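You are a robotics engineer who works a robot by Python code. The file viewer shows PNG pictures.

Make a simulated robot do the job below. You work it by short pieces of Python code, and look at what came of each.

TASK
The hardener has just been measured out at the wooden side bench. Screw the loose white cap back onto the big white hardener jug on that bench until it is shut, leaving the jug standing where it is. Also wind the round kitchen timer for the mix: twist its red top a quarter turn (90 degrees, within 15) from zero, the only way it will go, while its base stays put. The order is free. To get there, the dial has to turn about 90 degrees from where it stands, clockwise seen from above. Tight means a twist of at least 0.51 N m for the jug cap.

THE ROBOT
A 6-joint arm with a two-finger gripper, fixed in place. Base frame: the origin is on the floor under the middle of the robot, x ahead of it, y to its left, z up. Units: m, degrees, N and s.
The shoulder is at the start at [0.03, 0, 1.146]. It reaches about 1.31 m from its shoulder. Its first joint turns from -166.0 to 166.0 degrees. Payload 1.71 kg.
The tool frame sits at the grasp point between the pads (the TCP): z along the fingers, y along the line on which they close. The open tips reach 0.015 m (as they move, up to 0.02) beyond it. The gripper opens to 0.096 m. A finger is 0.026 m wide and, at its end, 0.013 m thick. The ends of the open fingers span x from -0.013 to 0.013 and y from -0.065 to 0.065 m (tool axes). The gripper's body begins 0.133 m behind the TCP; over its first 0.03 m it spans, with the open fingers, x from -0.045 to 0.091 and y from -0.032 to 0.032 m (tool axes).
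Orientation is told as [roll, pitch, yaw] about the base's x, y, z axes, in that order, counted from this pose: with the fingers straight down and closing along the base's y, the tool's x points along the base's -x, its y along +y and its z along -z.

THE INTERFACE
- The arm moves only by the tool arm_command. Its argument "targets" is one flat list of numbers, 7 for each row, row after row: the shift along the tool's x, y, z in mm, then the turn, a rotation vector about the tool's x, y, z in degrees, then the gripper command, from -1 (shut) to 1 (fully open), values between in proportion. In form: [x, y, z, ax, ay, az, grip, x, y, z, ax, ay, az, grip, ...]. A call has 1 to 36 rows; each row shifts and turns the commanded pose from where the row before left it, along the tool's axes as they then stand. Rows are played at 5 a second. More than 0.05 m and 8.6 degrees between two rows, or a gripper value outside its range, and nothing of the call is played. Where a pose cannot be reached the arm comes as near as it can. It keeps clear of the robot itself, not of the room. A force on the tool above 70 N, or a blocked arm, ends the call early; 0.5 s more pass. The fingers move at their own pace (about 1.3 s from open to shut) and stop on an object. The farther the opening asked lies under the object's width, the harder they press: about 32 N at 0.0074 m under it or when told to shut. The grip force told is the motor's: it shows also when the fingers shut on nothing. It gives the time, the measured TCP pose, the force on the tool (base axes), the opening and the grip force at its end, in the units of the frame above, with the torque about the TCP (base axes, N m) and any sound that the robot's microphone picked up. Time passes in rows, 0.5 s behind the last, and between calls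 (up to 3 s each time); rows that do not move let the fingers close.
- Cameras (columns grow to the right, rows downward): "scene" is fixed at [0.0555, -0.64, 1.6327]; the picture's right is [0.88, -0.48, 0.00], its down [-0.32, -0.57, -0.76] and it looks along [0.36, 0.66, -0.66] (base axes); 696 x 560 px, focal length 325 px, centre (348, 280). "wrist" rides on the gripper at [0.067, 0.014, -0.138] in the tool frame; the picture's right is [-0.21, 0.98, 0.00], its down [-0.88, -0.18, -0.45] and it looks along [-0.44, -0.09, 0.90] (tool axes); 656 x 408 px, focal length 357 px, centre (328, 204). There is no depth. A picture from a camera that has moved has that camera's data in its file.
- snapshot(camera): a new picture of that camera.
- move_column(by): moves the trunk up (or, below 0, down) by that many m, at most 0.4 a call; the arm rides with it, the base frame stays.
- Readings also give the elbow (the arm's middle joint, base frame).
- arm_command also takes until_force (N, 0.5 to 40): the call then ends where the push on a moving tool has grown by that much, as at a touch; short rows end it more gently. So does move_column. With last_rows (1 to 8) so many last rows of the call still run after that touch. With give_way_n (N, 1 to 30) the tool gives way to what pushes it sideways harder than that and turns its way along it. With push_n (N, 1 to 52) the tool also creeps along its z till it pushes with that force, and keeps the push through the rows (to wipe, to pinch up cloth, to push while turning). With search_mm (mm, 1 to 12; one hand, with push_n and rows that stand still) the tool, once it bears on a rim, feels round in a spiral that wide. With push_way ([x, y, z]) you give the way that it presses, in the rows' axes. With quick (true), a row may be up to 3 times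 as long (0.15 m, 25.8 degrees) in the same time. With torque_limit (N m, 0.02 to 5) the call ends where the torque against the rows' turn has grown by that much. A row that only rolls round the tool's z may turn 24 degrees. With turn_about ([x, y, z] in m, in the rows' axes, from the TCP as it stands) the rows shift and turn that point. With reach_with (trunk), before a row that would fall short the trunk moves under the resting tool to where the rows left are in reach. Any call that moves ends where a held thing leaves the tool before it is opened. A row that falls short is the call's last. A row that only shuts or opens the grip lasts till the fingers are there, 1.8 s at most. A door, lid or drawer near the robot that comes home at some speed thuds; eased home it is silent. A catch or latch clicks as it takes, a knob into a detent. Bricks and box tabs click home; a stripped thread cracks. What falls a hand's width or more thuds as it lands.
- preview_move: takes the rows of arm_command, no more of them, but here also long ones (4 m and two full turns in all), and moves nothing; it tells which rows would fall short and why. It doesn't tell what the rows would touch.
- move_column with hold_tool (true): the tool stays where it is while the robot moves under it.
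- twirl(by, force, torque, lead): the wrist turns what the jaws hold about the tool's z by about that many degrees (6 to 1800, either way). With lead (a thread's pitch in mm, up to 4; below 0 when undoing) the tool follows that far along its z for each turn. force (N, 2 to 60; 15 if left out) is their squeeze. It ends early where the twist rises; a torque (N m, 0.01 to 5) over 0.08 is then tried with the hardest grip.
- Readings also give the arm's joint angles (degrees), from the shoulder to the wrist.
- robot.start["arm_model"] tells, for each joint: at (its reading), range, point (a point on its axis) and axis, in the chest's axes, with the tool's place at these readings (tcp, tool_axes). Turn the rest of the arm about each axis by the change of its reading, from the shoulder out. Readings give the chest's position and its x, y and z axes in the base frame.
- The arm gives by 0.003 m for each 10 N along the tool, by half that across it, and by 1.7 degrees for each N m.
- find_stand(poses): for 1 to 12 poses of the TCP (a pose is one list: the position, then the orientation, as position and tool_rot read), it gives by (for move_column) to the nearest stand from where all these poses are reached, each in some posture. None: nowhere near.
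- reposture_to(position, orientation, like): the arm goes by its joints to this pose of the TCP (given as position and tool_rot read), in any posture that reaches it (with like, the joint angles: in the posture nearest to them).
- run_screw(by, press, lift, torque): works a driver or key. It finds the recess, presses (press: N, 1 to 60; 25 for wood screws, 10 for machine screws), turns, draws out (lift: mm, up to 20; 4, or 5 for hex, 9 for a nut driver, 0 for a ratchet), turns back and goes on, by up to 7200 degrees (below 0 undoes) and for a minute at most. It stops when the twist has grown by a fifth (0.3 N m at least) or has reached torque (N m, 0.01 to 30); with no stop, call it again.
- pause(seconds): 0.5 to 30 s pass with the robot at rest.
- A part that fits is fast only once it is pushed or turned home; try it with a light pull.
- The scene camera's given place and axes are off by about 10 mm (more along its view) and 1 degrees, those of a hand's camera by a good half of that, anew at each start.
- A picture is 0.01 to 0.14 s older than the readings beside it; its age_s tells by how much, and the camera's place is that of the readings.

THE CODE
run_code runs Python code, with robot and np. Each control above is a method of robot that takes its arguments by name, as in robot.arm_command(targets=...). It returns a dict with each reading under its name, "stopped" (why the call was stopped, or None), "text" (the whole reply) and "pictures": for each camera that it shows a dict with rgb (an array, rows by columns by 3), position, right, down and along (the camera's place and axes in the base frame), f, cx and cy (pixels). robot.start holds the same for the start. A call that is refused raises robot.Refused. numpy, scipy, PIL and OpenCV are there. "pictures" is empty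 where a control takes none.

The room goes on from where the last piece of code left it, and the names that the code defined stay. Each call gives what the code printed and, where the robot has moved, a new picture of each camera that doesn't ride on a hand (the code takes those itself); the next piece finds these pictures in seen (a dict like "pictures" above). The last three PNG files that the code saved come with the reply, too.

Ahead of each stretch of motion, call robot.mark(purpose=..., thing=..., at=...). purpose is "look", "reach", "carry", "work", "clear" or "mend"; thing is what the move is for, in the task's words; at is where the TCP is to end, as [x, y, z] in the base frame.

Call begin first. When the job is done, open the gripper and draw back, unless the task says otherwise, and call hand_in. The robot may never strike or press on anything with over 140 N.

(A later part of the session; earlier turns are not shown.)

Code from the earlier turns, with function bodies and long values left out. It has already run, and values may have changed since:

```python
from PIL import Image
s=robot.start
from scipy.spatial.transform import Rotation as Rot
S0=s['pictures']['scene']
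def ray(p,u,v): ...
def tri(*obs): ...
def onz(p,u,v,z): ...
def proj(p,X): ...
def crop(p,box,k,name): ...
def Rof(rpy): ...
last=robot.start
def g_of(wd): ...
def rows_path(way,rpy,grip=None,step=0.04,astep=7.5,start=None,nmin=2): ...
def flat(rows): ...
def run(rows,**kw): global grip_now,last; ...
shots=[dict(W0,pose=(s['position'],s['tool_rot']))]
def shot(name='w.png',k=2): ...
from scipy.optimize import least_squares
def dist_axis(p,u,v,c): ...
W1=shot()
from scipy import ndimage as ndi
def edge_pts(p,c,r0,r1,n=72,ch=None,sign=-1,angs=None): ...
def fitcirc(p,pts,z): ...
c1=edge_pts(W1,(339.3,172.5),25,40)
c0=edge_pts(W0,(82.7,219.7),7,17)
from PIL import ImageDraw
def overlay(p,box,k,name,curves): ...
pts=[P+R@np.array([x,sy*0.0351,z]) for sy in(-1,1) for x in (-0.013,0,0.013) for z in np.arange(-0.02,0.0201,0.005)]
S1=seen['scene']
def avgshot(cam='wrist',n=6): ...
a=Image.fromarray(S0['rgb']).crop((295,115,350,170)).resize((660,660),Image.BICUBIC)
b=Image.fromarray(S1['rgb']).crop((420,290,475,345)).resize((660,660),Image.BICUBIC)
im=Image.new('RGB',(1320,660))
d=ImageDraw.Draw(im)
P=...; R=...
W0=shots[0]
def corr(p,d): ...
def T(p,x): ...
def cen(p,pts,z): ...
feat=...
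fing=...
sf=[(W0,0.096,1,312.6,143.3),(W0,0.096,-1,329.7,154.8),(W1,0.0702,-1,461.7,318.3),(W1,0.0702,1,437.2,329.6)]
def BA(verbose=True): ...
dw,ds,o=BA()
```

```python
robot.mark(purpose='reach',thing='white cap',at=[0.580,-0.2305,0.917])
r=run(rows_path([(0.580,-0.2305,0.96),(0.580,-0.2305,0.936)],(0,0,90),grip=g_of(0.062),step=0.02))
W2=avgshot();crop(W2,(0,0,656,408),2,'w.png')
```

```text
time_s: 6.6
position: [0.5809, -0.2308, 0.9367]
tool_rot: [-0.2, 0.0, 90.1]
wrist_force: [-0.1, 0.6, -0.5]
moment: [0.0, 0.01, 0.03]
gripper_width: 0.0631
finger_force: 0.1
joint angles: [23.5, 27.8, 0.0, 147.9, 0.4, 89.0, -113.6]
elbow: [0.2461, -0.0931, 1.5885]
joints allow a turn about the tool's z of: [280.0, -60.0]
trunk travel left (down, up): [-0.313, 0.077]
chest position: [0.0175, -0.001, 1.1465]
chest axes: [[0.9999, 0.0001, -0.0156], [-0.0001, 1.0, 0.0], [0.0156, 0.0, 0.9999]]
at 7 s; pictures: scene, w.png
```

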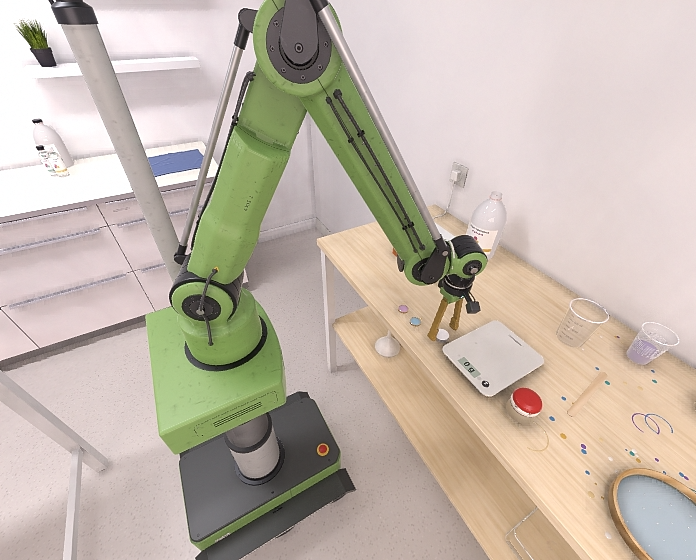

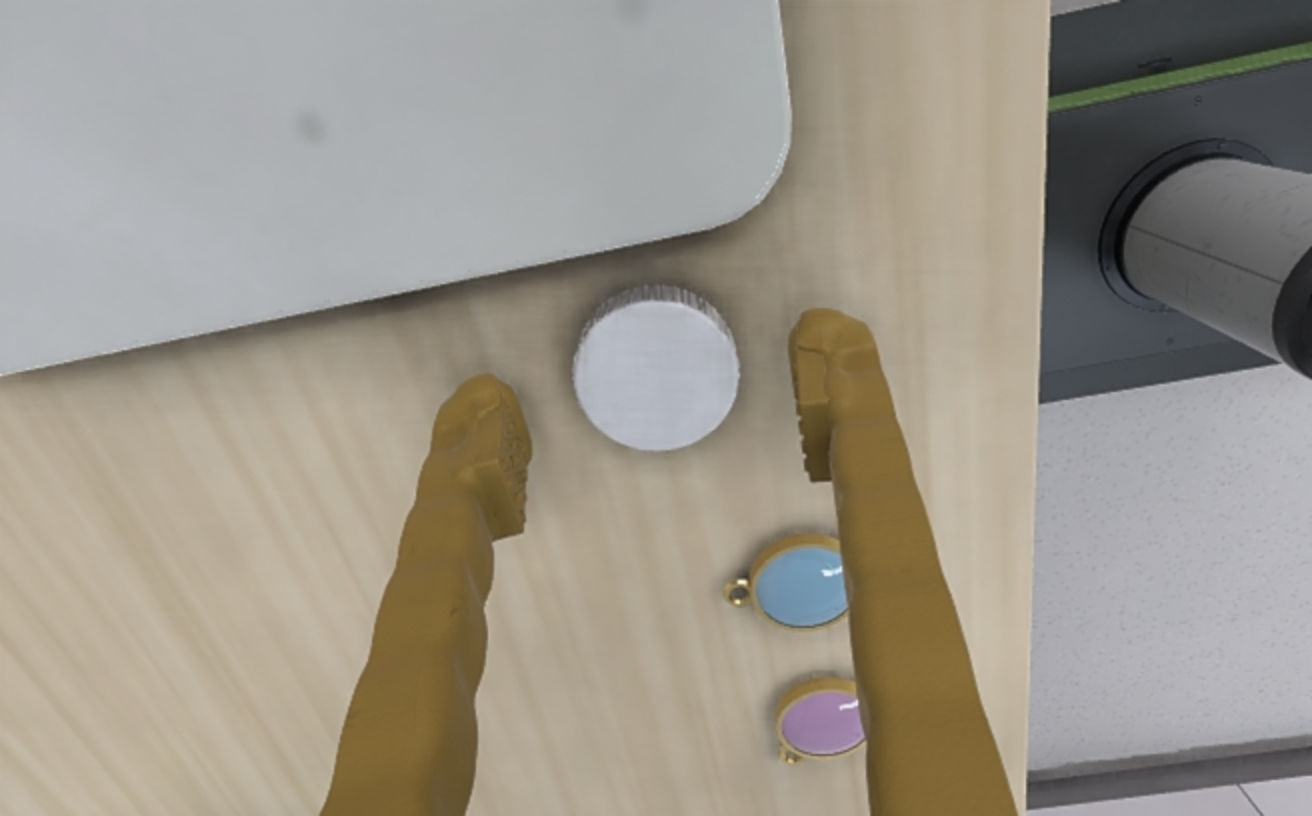

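```python
c2=edge_pts(W2,(328.3,187.5),33,46)
feat['cap'].append((W2,*cen(W2,c2,0.91)))
feat['bloop'].append((W2,369.3,296.3));feat['ploop'].append((W2,395,377.3));feat['spot'].append((W2,155.3,63.3));feat['spot2'].append((W2,316,3))
dw,ds,o=BA()
for z in (0.905,0.91,0.915): print(z,fitcirc(corr(W2,dw),c2,z),fitcirc(corr(W1,dw),c1,z),fitcirc(corr(W0,dw),c0,z))
def circ(c,r,z,n=60):
    a=np.linspace(0,2*np.pi,n,endpoint=False);return np.c_[c[0]+r*np.cos(a),c[1]+r*np.sin(a),np.full(n,z)]
q=corr(W2,dw);c=fitcirc(q,c2,0.911)[0]
overlay(W2,(270,130,390,240),9,'a.png',[(proj(q,circ(c,c[2],0.911)),'blue'),(proj(q,circ(c,c[2],0.896)),'red'),(proj(q,circ(c,c[2],0.891)),'green')])
```

```text
cost 48.460424958583395 48
wrist [ 0.0012 -0.0073 -0.0021] [-0.5  -0.31  0.14] scene [-0.005   0.0006  0.0133] [ 0.52  0.16 -0.11] [ 0.0089  0.0045 -0.015   0.8061 -0.103 ]
cap [ 0.5797 -0.2326  0.9123] [0.0004 0.0013 0.0026]
pur [ 0.5504 -0.092   0.9032] [0.0007 0.0013 0.0024]
blue [ 0.55   -0.1524  0.9035] [0.0006 0.0013 0.0024]
bloop [ 0.571  -0.1523  0.9025] [0.0005 0.0013 0.0024]
ploop [ 0.5644 -0.0758  0.9031] [0.0006 0.0013 0.0023]
g [0.7315 0.1337 1.0021] [0.0022 0.0013 0.0032]
r [0.7319 0.0035 1.0009] [0.0018 0.0015 0.0029]
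corner [0.4809 0.3974 0.9019] [0.0018 0.0021 0.005 ]
spot [ 0.6376 -0.3048  0.915 ] [0.0012 0.0015 0.0032]
spot2 [ 0.5675 -0.3122  0.9141] [0.0004 0.0015 0.0032]
0.905 (array([ 0.5805, -0.2291,  0.0213]), 0.00039) (array([ 0.5801, -0.2299,  0.0212]), 0.0002) (array([ 0.5831, -0.2394,  0.0212]), 0.00029)
0.91 (array([ 0.58  , -0.2313,  0.0207]), 0.00038) (array([ 0.5798, -0.2319,  0.0207]), 0.00019) (array([ 0.5812, -0.2349,  0.0211]), 0.00029)
0.915 (array([ 0.5795, -0.2336,  0.0201]), 0.00037) (array([ 0.5795, -0.2339,  0.0202]), 0.00019) (array([ 0.5793, -0.2305,  0.0209]), 0.00028)
at 7 s; pictures: a.png
```

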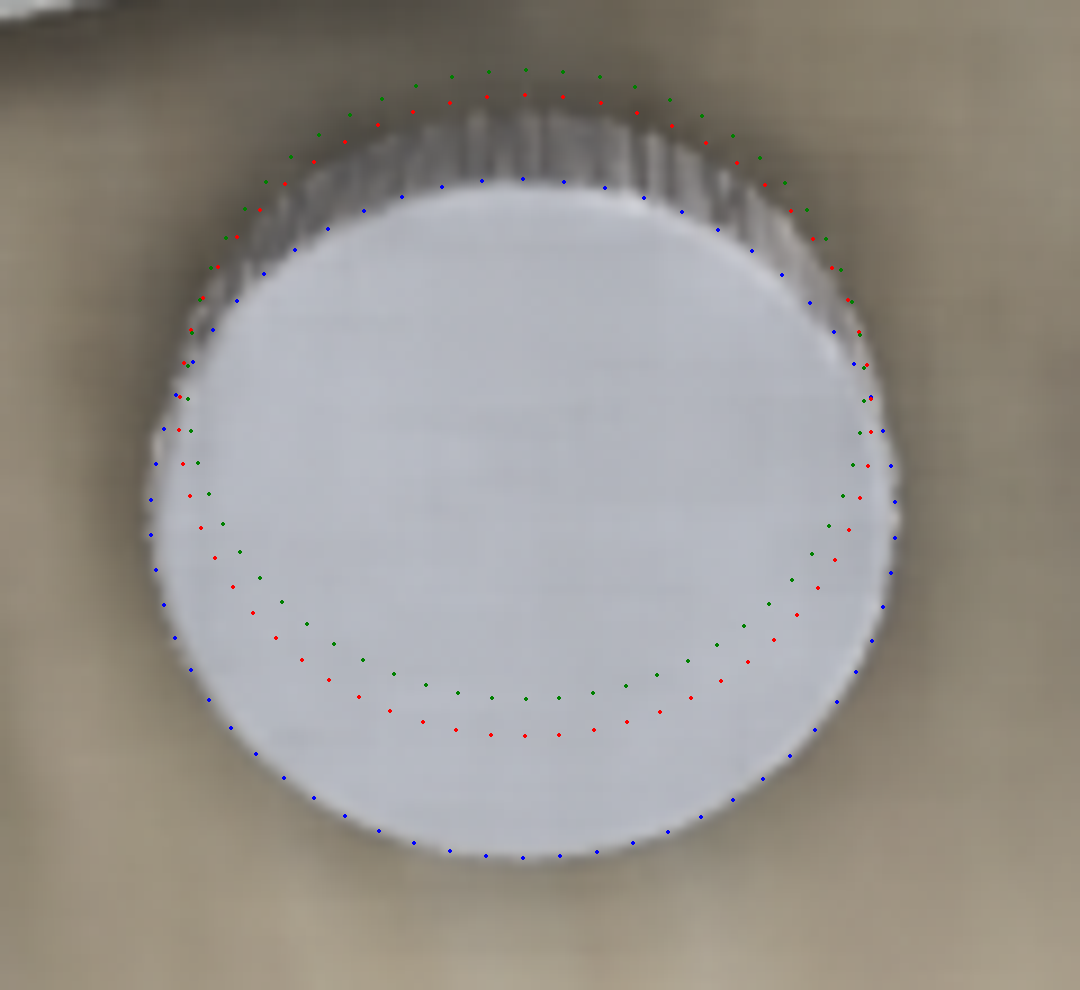

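```python
g=g_of(0.056)
rows=[[1.5,0.8,8,0,0,0,g],[0,0,6,0,0,0,g]]+[[0,0,1.5,0,0,0,g]]*8+[[0,0,-1.5,0,0,0,g]]
r=run(rows,until_force=3,last_rows=1)
W3=avgshot();crop(W3,(200,100,460,300),5,'w.png')
```

```text
time_s: 8.9
position: [0.5806, -0.232, 0.9202]
tool_rot: [-0.1, 0.1, 90.1]
wrist_force: [0.8, -0.1, 0.1]
moment: [-0.06, -0.03, 0.0]
gripper_width: 0.0563
finger_force: 0.1
joint angles: [23.6, 29.8, 0.0, 149.8, 0.4, 89.0, -113.7]
elbow: [0.2565, -0.0971, 1.5812]
joints allow a turn about the tool's z of: [280.0, -60.0]
a touch in row 6; it went on from row 11
trunk travel left (down, up): [-0.313, 0.077]
chest position: [0.0176, -0.001, 1.1465]
chest axes: [[0.9999, 0.0001, -0.0157], [-0.0001, 1.0, 0.0], [0.0157, 0.0, 0.9999]]
at 9 s; pictures: scene, w.png
```

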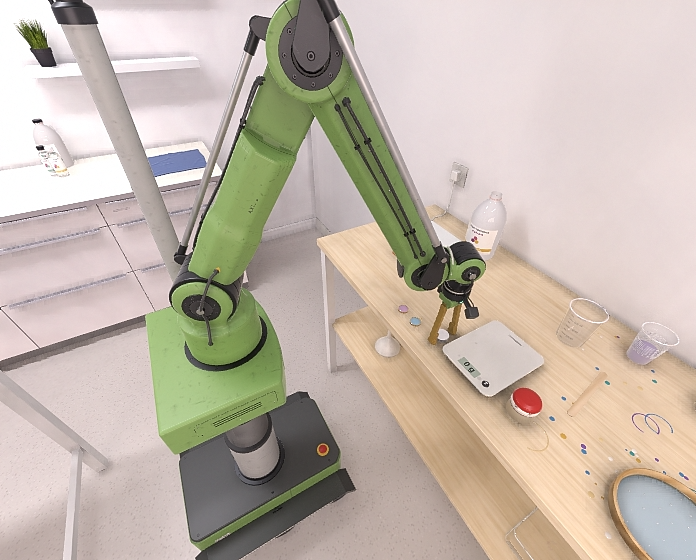

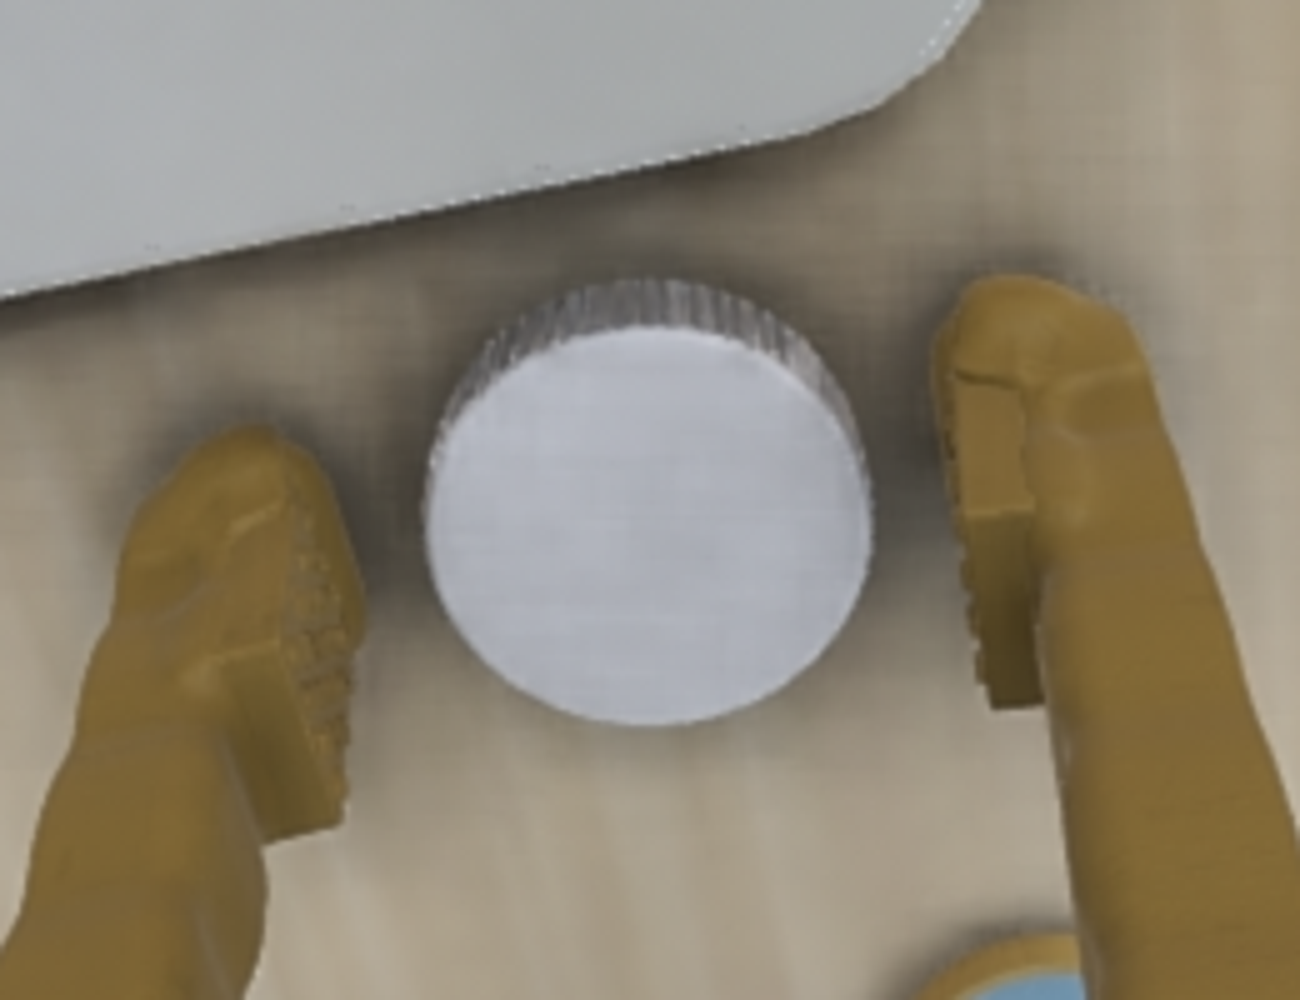

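```python
r=run([[0,0,0,0,0,0,-1]])
W4=avgshot();crop(W4,(200,100,460,300),5,'w.png')
```

```text
time_s: 10.1
position: [0.5796, -0.2322, 0.9207]
tool_rot: [0.1, 0.1, 90.1]
wrist_force: [0.3, 0.1, -0.4]
mean force: [-0.07, 0.11, -0.01]
moment: [0.02, -0.03, 0.0]
gripper_width: 0.0411
finger_force: 30.9
joint angles: [23.6, 29.7, 0.0, 149.8, 0.2, 89.2, -113.7]
elbow: [0.2565, -0.0971, 1.5812]
joints allow a turn about the tool's z of: [280.0, -60.0]
trunk travel left (down, up): [-0.313, 0.077]
chest position: [0.0175, -0.001, 1.1465]
chest axes: [[0.9999, 0.0001, -0.0156], [-0.0001, 1.0, 0.0001], [0.0156, -0.0001, 0.9999]]
at 10 s; pictures: scene, w.png
```

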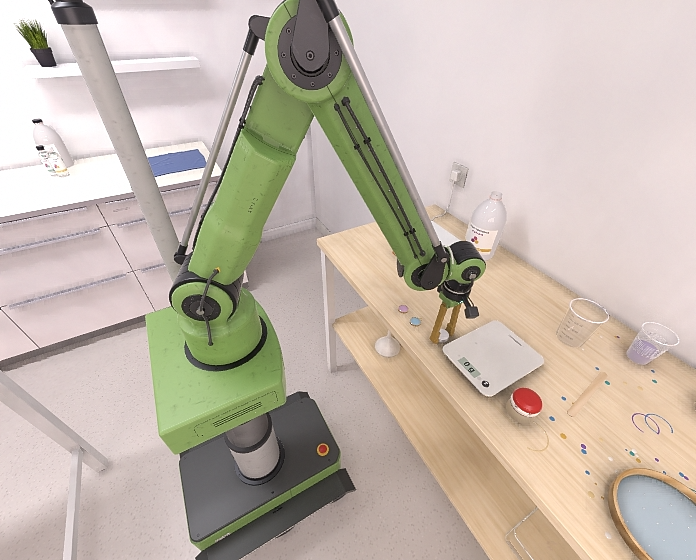

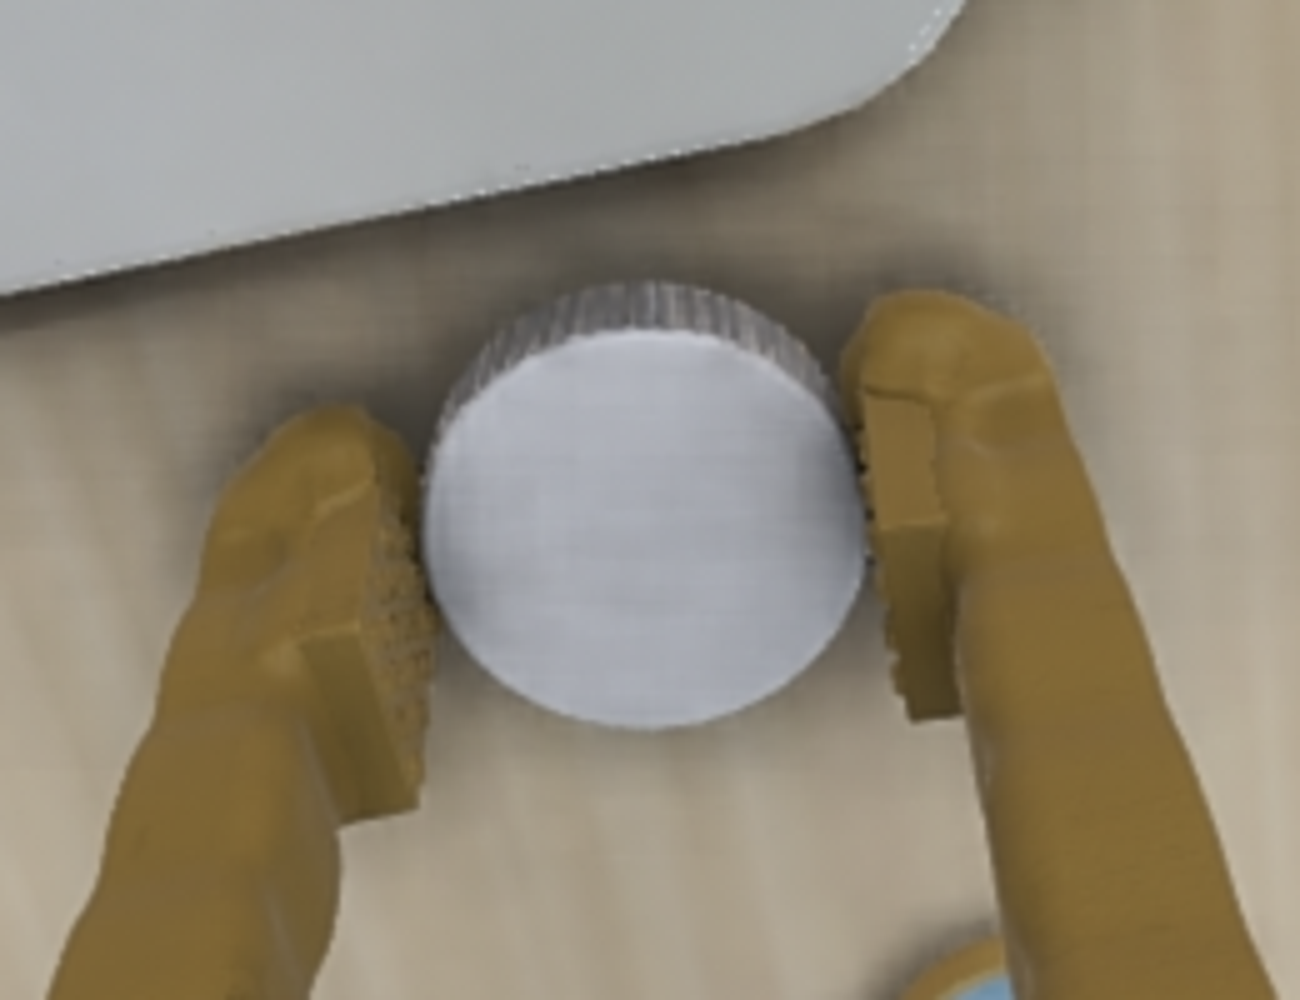

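```python
c3=edge_pts(W3,(329.8,205),36,48);feat['cap'].append((W3,*cen(W3,c3,0.912)))
dw,ds,o=BA()
Sc=corr(S0,ds);Wc=corr(W0,dw)
E=[(Sc,465.3,238),(Sc,470.5,222),(Sc,503.5,228),(Sc,494.5,253),(Wc,240.8,405),(Wc,250,361),(Wc,304.8,405),(Wc,306.3,360)]
r=least_squares(lambda x:[dist_axis(*e,x[:2])-x[2] for e in E],[1.0,0.03,0.06]);print(r.x,r.fun)
for z in (1.12,1.13,1.14,1.15): print('neck',z,onz(Sc,496.8,193.3,z))
print('wall',onz(Sc,435,204,0.9),onz(Sc,600,308,0.9),onz(Wc,320,383.5,0.9),onz(Wc,225,397.5,0.9))
for z in (0.94,0.95,0.96): print('timer top',z,onz(Sc,527.9,399.8,z))
c4=edge_pts(W4,(329.3,206),36,48)
print('cap held',fitcirc(corr(W4,dw),c4,0.9125),W4['pose'])
```

```text
cost 50.96162460232289 50
wrist [ 0.0011 -0.0072 -0.0022] [-0.47 -0.26  0.16] scene [-0.0048  0.0003  0.0131] [ 0.5   0.14 -0.09] [ 0.0089  0.0045 -0.015   0.8062 -0.1031]
cap [ 0.5794 -0.2323  0.9117] [0.0003 0.0013 0.0025]
pur [ 0.5503 -0.0916  0.9028] [0.0007 0.0012 0.0023]
blue [ 0.5499 -0.152   0.9031] [0.0006 0.0012 0.0024]
bloop [ 0.5709 -0.1519  0.9021] [0.0004 0.0013 0.0024]
ploop [ 0.5644 -0.0754  0.9028] [0.0006 0.0012 0.0023]
g [0.7315 0.134  1.0018] [0.0022 0.0013 0.0032]
r [0.7319 0.0037 1.0005] [0.0018 0.0015 0.0029]
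corner [0.4809 0.398  0.9015] [0.0018 0.0021 0.005 ]
spot [ 0.6376 -0.3048  0.9151] [0.0012 0.0015 0.0032]
spot2 [ 0.5675 -0.3123  0.914 ] [0.0004 0.0015 0.0032]
[0.9767309  0.01667249 0.05783173] [-0.00028861 -0.00264395 -0.00135606 -0.0011501   0.00033989  0.00237455
  0.00283608 -0.00011179]
neck 1.12 [1.02341425 0.0489105  1.12      ]
neck 1.13 [1.00421321 0.03545275 1.13      ]
neck 1.14 [0.98501217 0.02199501 1.14      ]
neck 1.15 [0.96581113 0.00853727 1.15      ]
wall [1.0970713  0.40413842 0.9       ] [ 1.09448665 -0.38184533  0.9       ] [1.10200565 0.07730187 0.9       ] [ 1.10415943 -0.15794066  0.9       ]
timer top 0.94 [ 0.60070158 -0.48977961  0.94      ]
timer top 0.95 [ 0.59273569 -0.49181799  0.95      ]
timer top 0.96 [ 0.5847698  -0.49385636  0.96      ]
cap held (array([ 0.5783, -0.2329,  0.0206]), 0.0002) ([0.5796, -0.2322, 0.9207], [0.1, 0.1, 90.1])
at 10 s; pictures: none, as the robot has not moved
```

```python
robot.mark(purpose='carry',thing='white cap',at=[0.978,0.017,1.16])
rows=rows_path([(0.58,-0.232,1.1),(0.75,-0.13,1.24),(0.925,-0.02,1.225)],(0,0,132),grip=-1,step=0.045)
print(robot.preview_move(targets=flat(rows))['text'])
r=run(rows)
W5=avgshot();crop(W5,(0,0,656,408),2,'w.png')
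```

```text
every row is in reach
time_s: 14.5
position: [0.9225, -0.0195, 1.2236]
tool_rot: [0.0, 0.4, 132.2]
wrist_force: [-0.1, -0.2, 0.1]
moment: [0.0, -0.01, 0.0]
gripper_width: 0.0411
finger_force: 30.9
joint angles: [1.2, 38.4, 0.0, 95.8, -0.3, 88.8, -133.3]
elbow: [0.3401, -0.0068, 1.5364]
joints allow a turn about the tool's z of: [300.0, -30.0]
trunk travel left (down, up): [-0.313, 0.077]
chest position: [0.0178, -0.0011, 1.1465]
chest axes: [[0.9999, 0.0, -0.0159], [0.0, 1.0, 0.0001], [0.0159, -0.0001, 0.9999]]
at 15 s; pictures: scene, w.png
```

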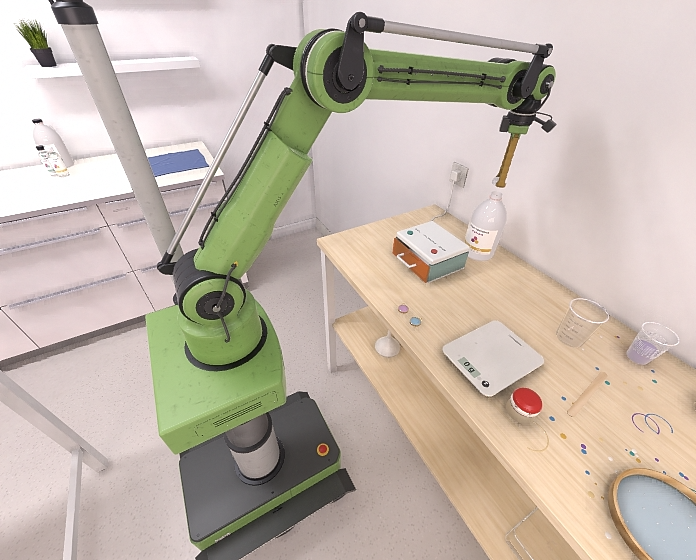

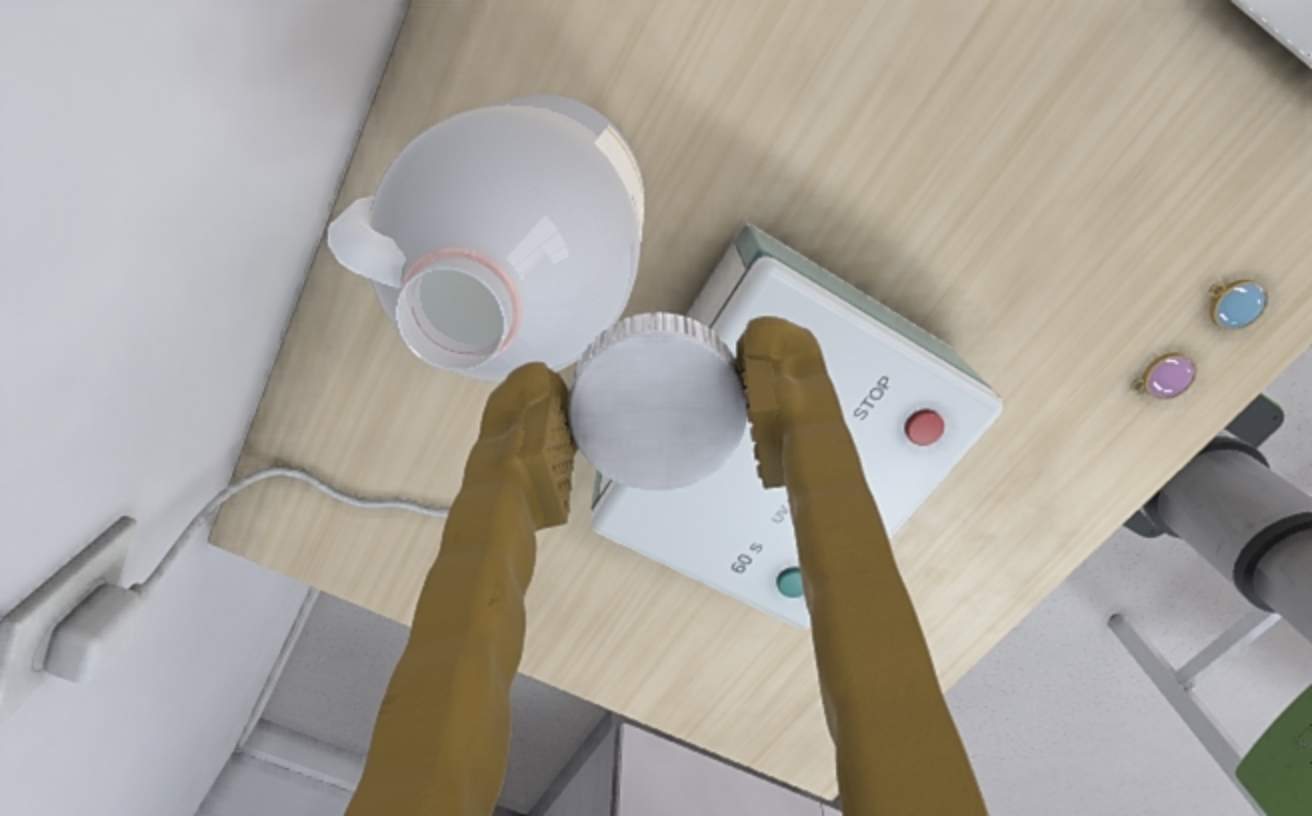

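```python
S5=seen['scene']
def enh(p,box,k,name,curves=()):
    a=p['rgb'][box[1]:box[3],box[0]:box[2]].astype(float);lo,hi=np.percentile(a,1),np.percentile(a,99.8)
    q=dict(p);q['rgb']=np.clip((p['rgb'].astype(float)-lo)/(hi-lo)*255,0,255).astype(np.uint8);overlay(q,box,k,name,curves)
enh(W5,(155,90,275,195),10,'a.png')
enh(S5,(470,160,530,220),14,'b.png')
crop(W5,(430,120,656,240),6,'c.png')
```

```text
at 15 s; pictures: a.png, b.png, c.png
```

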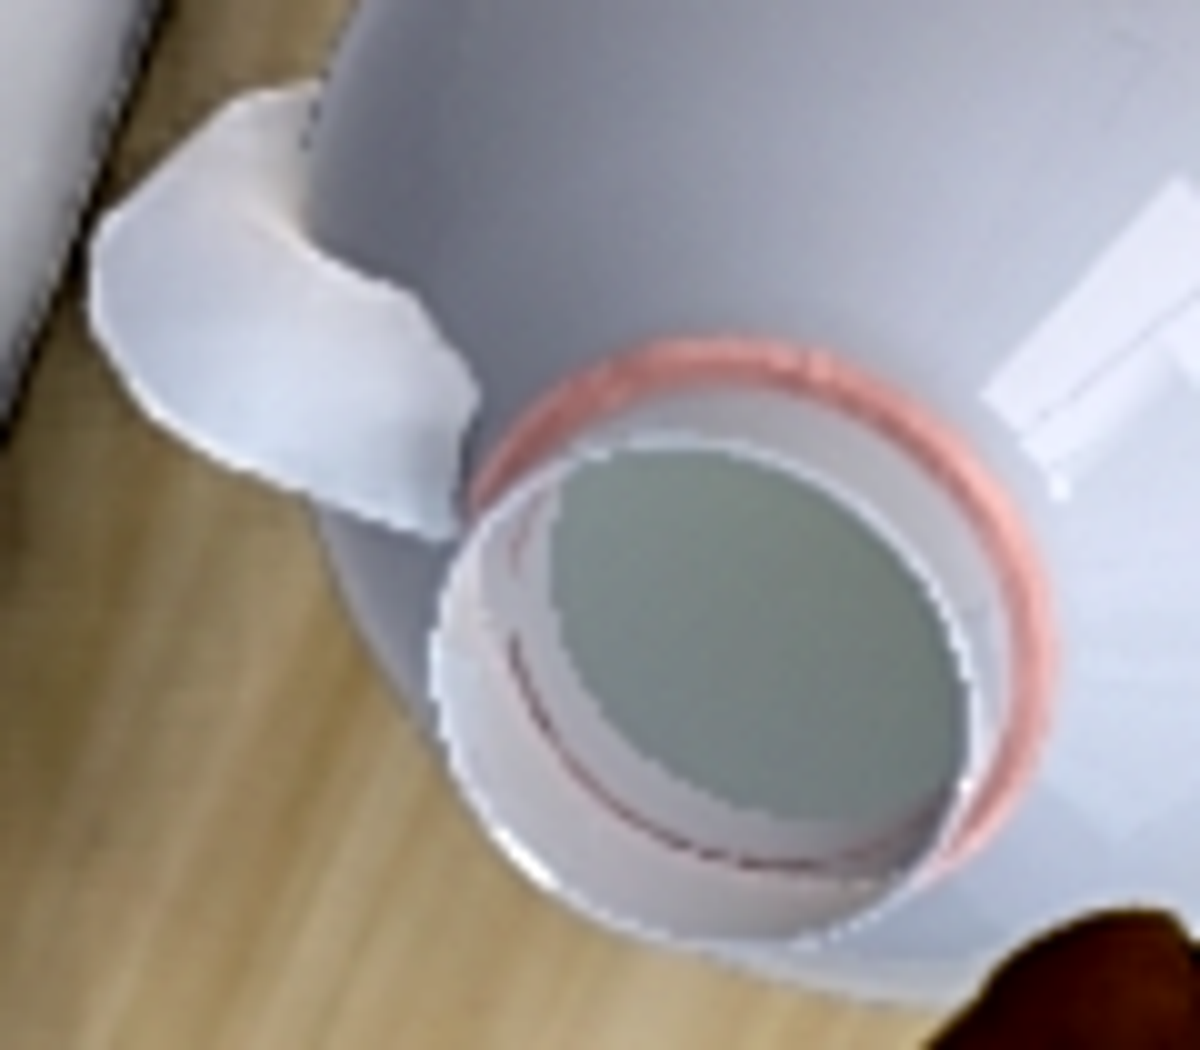

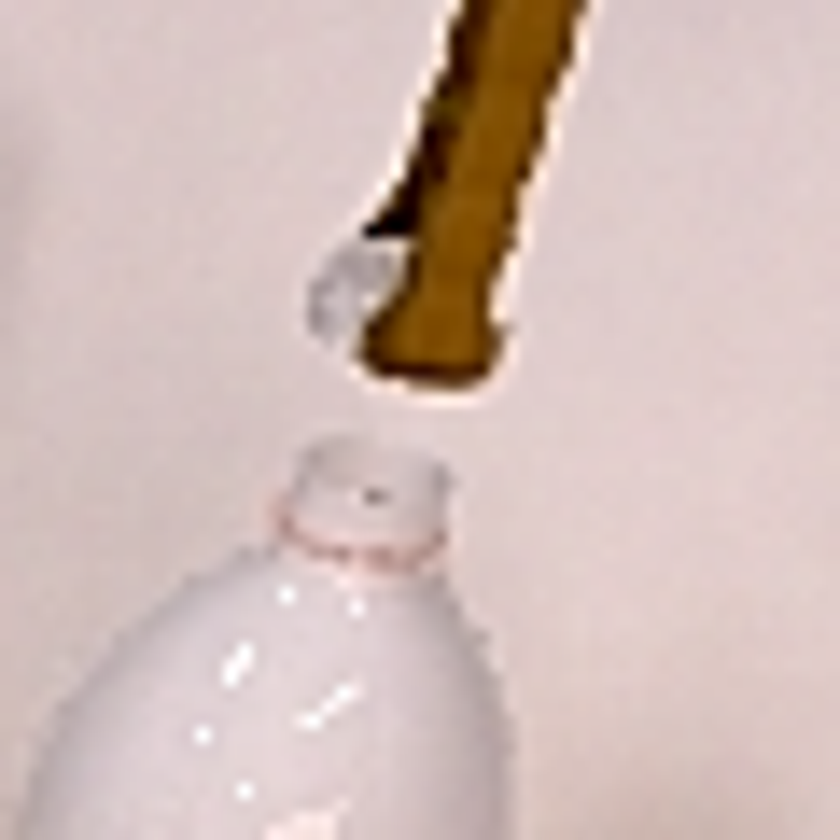

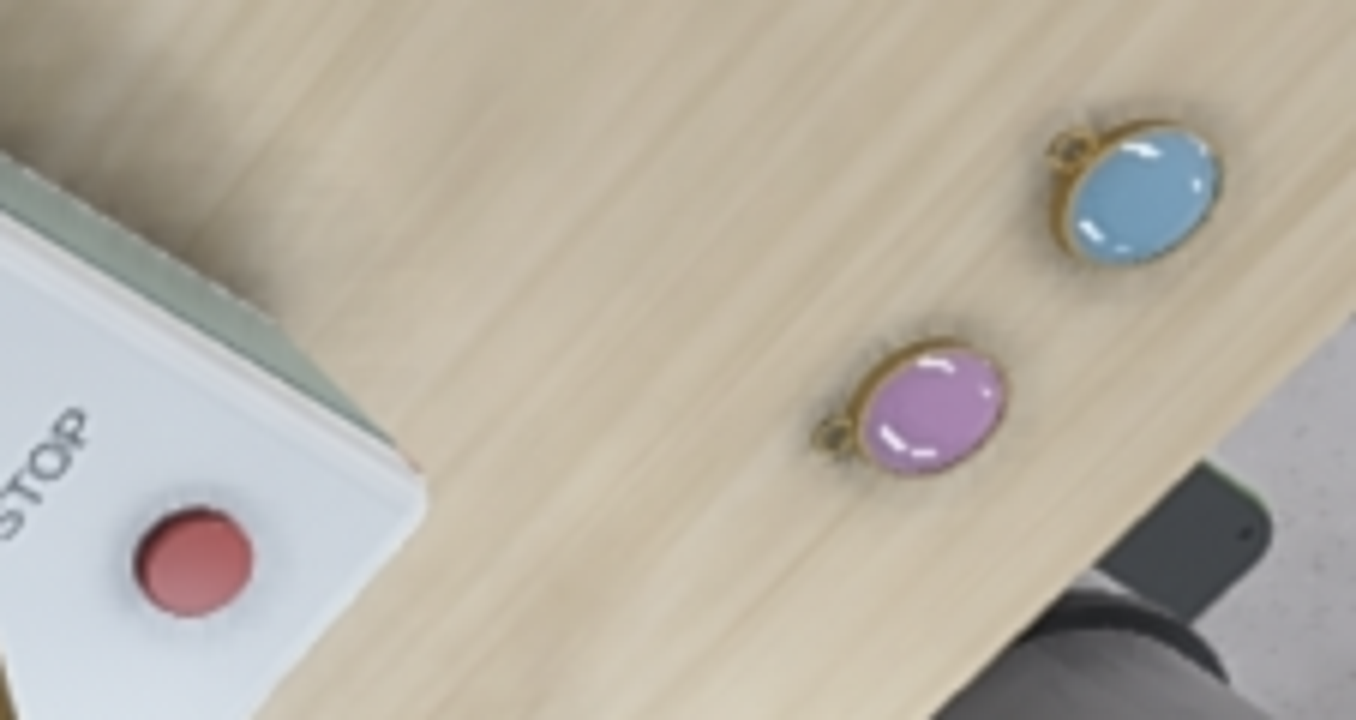

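```python
def ridge_pts(p,guess,half=1.8):
    g=ndi.gaussian_filter(p['rgb'].astype(float).mean(2),0.5);c=guess.mean(0);out=[]
    for q in guess:
        n=(q-c)/np.linalg.norm(q-c);t=np.arange(-half,half,0.05);uv=q+t[:,None]*n
        val=ndi.map_coordinates(g,[uv[:,1]-0.5,uv[:,0]-0.5],order=3);out.append(uv[np.argmax(val)])
    return np.array(out)
man=np.array([(435,660),(470,530),(570,455),(680,438),(800,468),(900,545),(965,665),(972,770),(920,875),(810,940),(680,940),(530,865),(460,770)])/10+(155,90)
q=corr(W5,dw);c=fitcirc(q,man,1.144)[0];n5=ridge_pts(W5,proj(q,circ(c,c[2],1.144)))
feat['neck']=[(S0,496.8,193.5),(W5,*cen(W5,n5,1.144))]
feat['blue'].append((W5,430+1142/6,120+196/6));feat['pur'].append((W5,430+933/6,120+411/6))
feat['bloop'].append((W5,430+1072/6,120+152/6));feat['ploop'].append((W5,430+834/6,120+437/6))
feat['r'].append((W5,430+197/6,120+565/6))
dw,ds,o=BA()
for z in (1.135,1.14,1.145,1.15): print(z,fitcirc(corr(W5,dw),n5,z))
print('wall/bench',onz(corr(W5,dw),104,271,0.9),onz(corr(W5,dw),204,5,0.9))
enh(W5,(155,90,275,195),8,'a.png',[(n5,'red')])
```

```text
cost 58.792475976785106 61
wrist [ 0.0008 -0.0068 -0.0028] [-0.21 -0.16 -0.04] scene [-0.0028 -0.0029  0.011 ] [ 0.28 -0.02 -0.01] [ 0.0089  0.0045 -0.0147  0.8097 -0.1038]
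cap [ 0.5795 -0.2321  0.9104] [0.0003 0.0012 0.0023]
pur [ 0.5494 -0.0914  0.9016] [0.0005 0.0007 0.0021]
blue [ 0.5493 -0.1517  0.9015] [0.0005 0.0008 0.0022]
bloop [ 0.5705 -0.1513  0.9005] [0.0004 0.0008 0.0021]
ploop [ 0.5636 -0.0749  0.9014] [0.0004 0.0007 0.0021]
g [0.7314 0.1351 0.9992] [0.0021 0.0011 0.0031]
r [0.7318 0.0043 0.9983] [0.0007 0.0008 0.0022]
corner [0.4785 0.3992 0.8996] [0.0014 0.0017 0.0049]
spot [ 0.6382 -0.3052  0.9145] [0.0011 0.0014 0.0032]
spot2 [ 0.5677 -0.313   0.9128] [0.0004 0.0014 0.0032]
neck [0.981  0.0175 1.1391] [0.0009 0.0016 0.0033]
1.135 (array([0.9814, 0.0194, 0.018 ]), 0.00021)
1.14 (array([0.9809, 0.0171, 0.0176]), 0.0002)
1.145 (array([0.9805, 0.0148, 0.0172]), 0.0002)
1.15 (array([0.9801, 0.0125, 0.0168]), 0.00019)
wall/bench [1.09747132 0.39838032 0.9       ] [ 1.09700297 -0.03283824  0.9       ]
at 15 s; pictures: a.png
```

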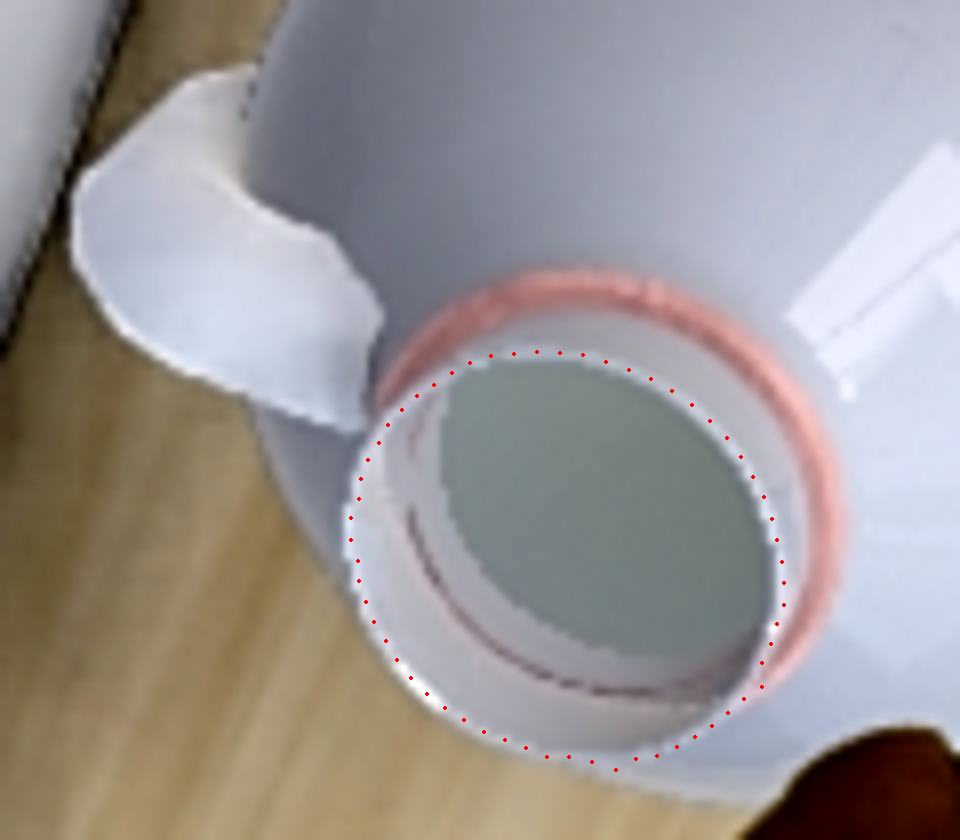

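```python
robot.mark(purpose='carry',thing='white cap',at=[0.981,0.017,1.158])
r=run(rows_path([(0.975,0.013,1.222),(0.981,0.017,1.205)],(0,0,140),grip=-1,step=0.025))
W6=avgshot();crop(W6,(0,0,656,408),2,'w.png');enh(W6,(260,90,400,250),7,'a.png')
```

```text
time_s: 16.1
position: [0.9816, 0.018, 1.2067]
tool_rot: [-0.3, 0.1, 140.0]
wrist_force: [1.1, 1.3, -1.0]
moment: [0.01, 0.02, 0.01]
gripper_width: 0.0411
finger_force: 30.6
joint angles: [-1.0, 47.4, 0.0, 91.2, 0.2, 88.8, -138.9]
elbow: [0.4002, 0.0077, 1.4836]
joints allow a turn about the tool's z of: [310.0, -30.0]
trunk travel left (down, up): [-0.313, 0.077]
chest position: [0.0182, -0.0001, 1.1461]
chest axes: [[0.9999, 0.0, -0.0161], [0.0, 1.0, 0.0], [0.0161, 0.0, 0.9999]]
at 16 s; pictures: scene, w.png, a.png
```

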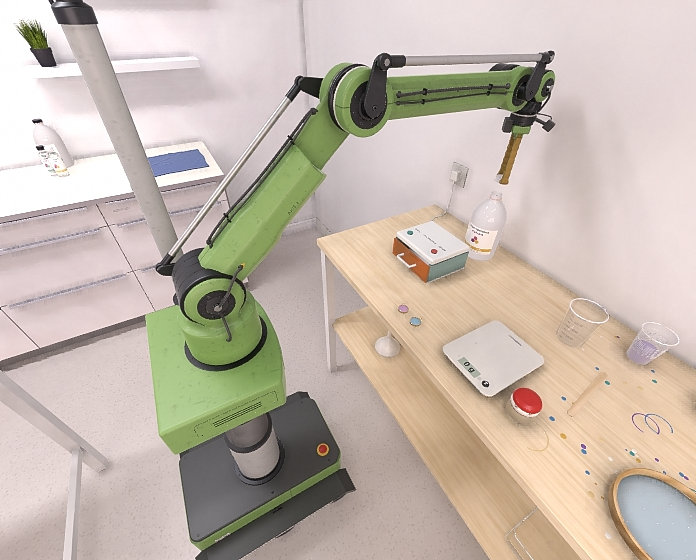

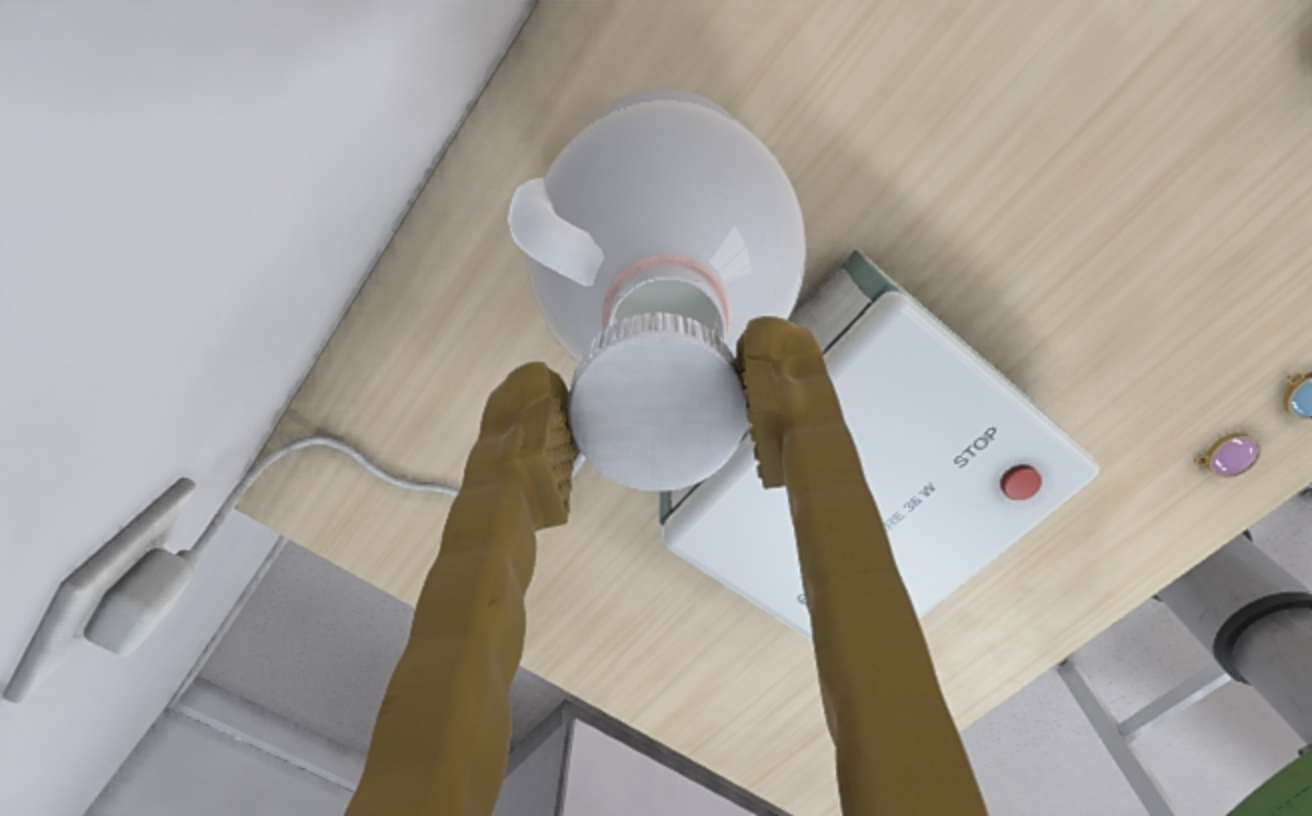

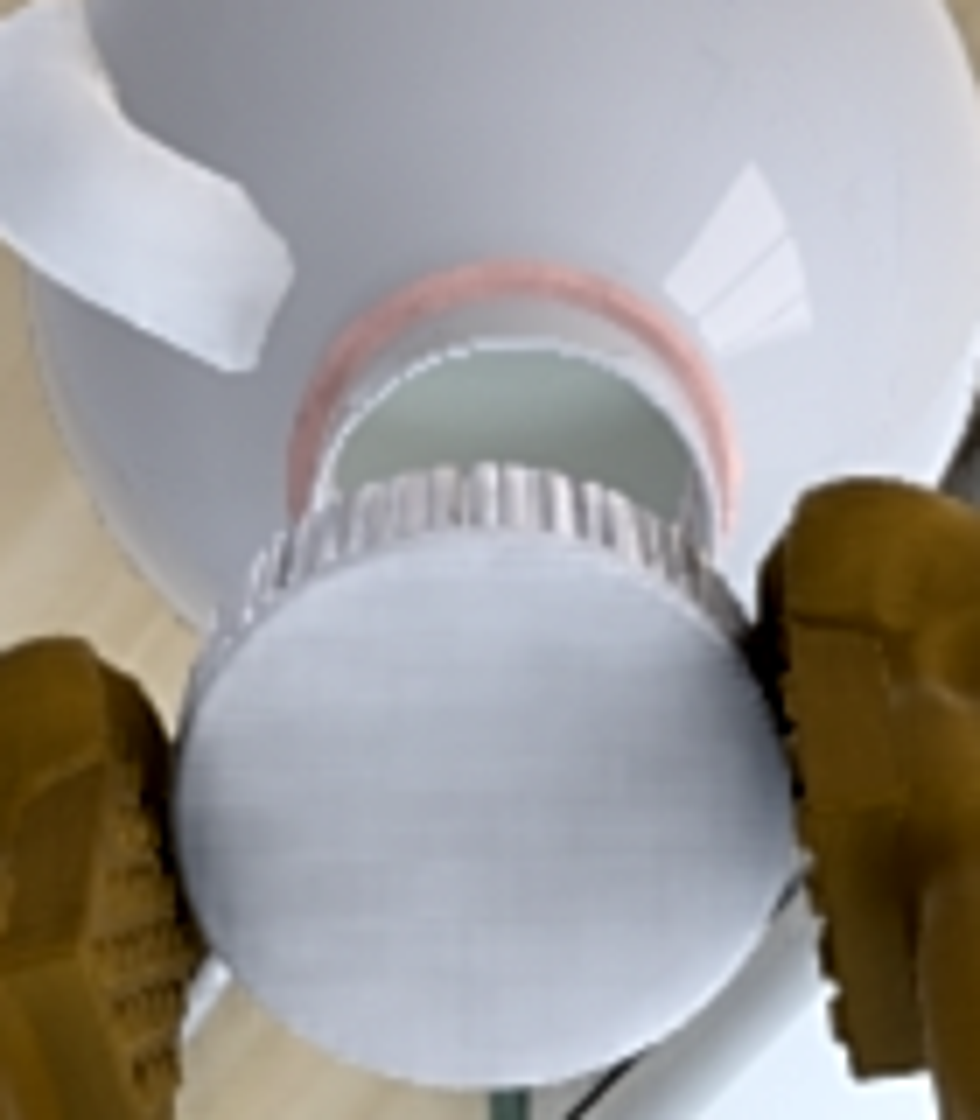

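```python
man=np.array([(322,480),(345,425),(400,375),(460,350),(520,343),(590,357),(650,392),(695,450),(714,520)])/7+(260,90)
q=corr(W6,dw);c=fitcirc(q,man,1.14)[0];gs=proj(q,circ(c,c[2],1.14,90));n6=ridge_pts(W6,gs,1.3)
n6=n6[(gs[:,1]<157+(gs[:,0]-306)*0.1)]
for z in (1.13,1.135,1.14,1.145,1.15):
    a=fitcirc(corr(W5,dw),n5,z)[0]
    Q=np.array([onz(q,u,v,z)[:2] for u,v in n6]);b=least_squares(lambda x:np.linalg.norm(Q-x,axis=1)-a[2],a[:2]).x
    print(z,a,b.round(4),fitcirc(q,n6,z))
c6=edge_pts(W6,(329.3,206),37,47,angs=np.r_[20:161:5,165:200:5,-15:16:5])
for dz in (0.007,0.009,0.011):
    z=last['position'][2]-dz;cc=fitcirc(q,c6,z);c4b=fitcirc(q,c4,z)
    print(dz,cc,c4b,(Rof(last['tool_rot']).T@(np.r_[c4b[0][:2],z]-last['position'])).round(4))
print('handle tip',tri((corr(W5,dw),155+45,90+54),(q,260+250/7,90+371/7)))
```

```text
1.13 [0.9818 0.0217 0.0184] [0.9782 0.0196] (array([0.9781, 0.0197, 0.0185]), 0.00019)
1.135 [0.9814 0.0194 0.018 ] [0.9793 0.0182] (array([0.9793, 0.0183, 0.0181]), 0.00018)
1.14 [0.9809 0.0171 0.0176] [0.9805 0.0168] (array([0.9805, 0.0168, 0.0176]), 0.00018)
1.145 [0.9805 0.0148 0.0172] [0.9817 0.0153] (array([0.9817, 0.0154, 0.0172]), 0.00018)
1.15 [0.9801 0.0125 0.0168] [0.9829 0.0139] (array([0.9829, 0.0139, 0.0168]), 0.00017)
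0.007 (array([0.9841, 0.0167, 0.0202]), 0.00063) (array([0.9844, 0.0164, 0.0204]), 0.00019) [ 0.0032 -0.0005  0.007 ]
0.009 (array([0.9835, 0.0175, 0.0205]), 0.00064) (array([0.9837, 0.0173, 0.0207]), 0.00019) [ 0.002  -0.0008  0.009 ]
0.011 (array([0.9829, 0.0183, 0.0207]), 0.00064) (array([0.9831, 0.0181, 0.021 ]), 0.00019) [ 0.0011 -0.001   0.011 ]
handle tip (array([1.0047, 0.0275, 1.1124]), [0.0002, 0.0002])
at 16 s; pictures: none, as the robot has not moved
```

```python
robot.mark(purpose='carry',thing='white cap',at=[0.9792,0.0169,1.157])
rows=rows_path([(0.9792,0.0169,1.19),(0.9792,0.0169,1.168)],(0,0,140),grip=-1,step=0.015)+[[0,0,1.5,0,0,0,-1]]*14
r=run(rows,until_force=4)
W7=avgshot();enh(W7,(230,20,440,260),5,'a.png')
S7=avgshot('scene');enh(S7,(470,160,530,220),14,'b.png')
```

```text
time_s: 19.9
position: [0.9797, 0.017, 1.1571]
tool_rot: [-0.1, -0.2, 139.9]
wrist_force: [2.5, 1.1, 2.1]
moment: [0.01, -0.07, -0.01]
gripper_width: 0.0411
finger_force: 30.7
joint angles: [-1.0, 47.8, 0.0, 97.0, 0.1, 89.1, -138.9]
elbow: [0.3982, 0.0062, 1.4836]
joints allow a turn about the tool's z of: [310.0, -30.0]
trunk travel left (down, up): [-0.313, 0.077]
chest position: [0.0181, -0.0, 1.1461]
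chest axes: [[0.9999, 0.0, -0.016], [0.0, 1.0, -0.0001], [0.016, 0.0001, 0.9999]]
stopped in row 13: the force on the tool changed by as much as was asked; the commanded pose now lies on the row's line, as far along as the tool got
at 20 s; pictures: scene, a.png, b.png
```

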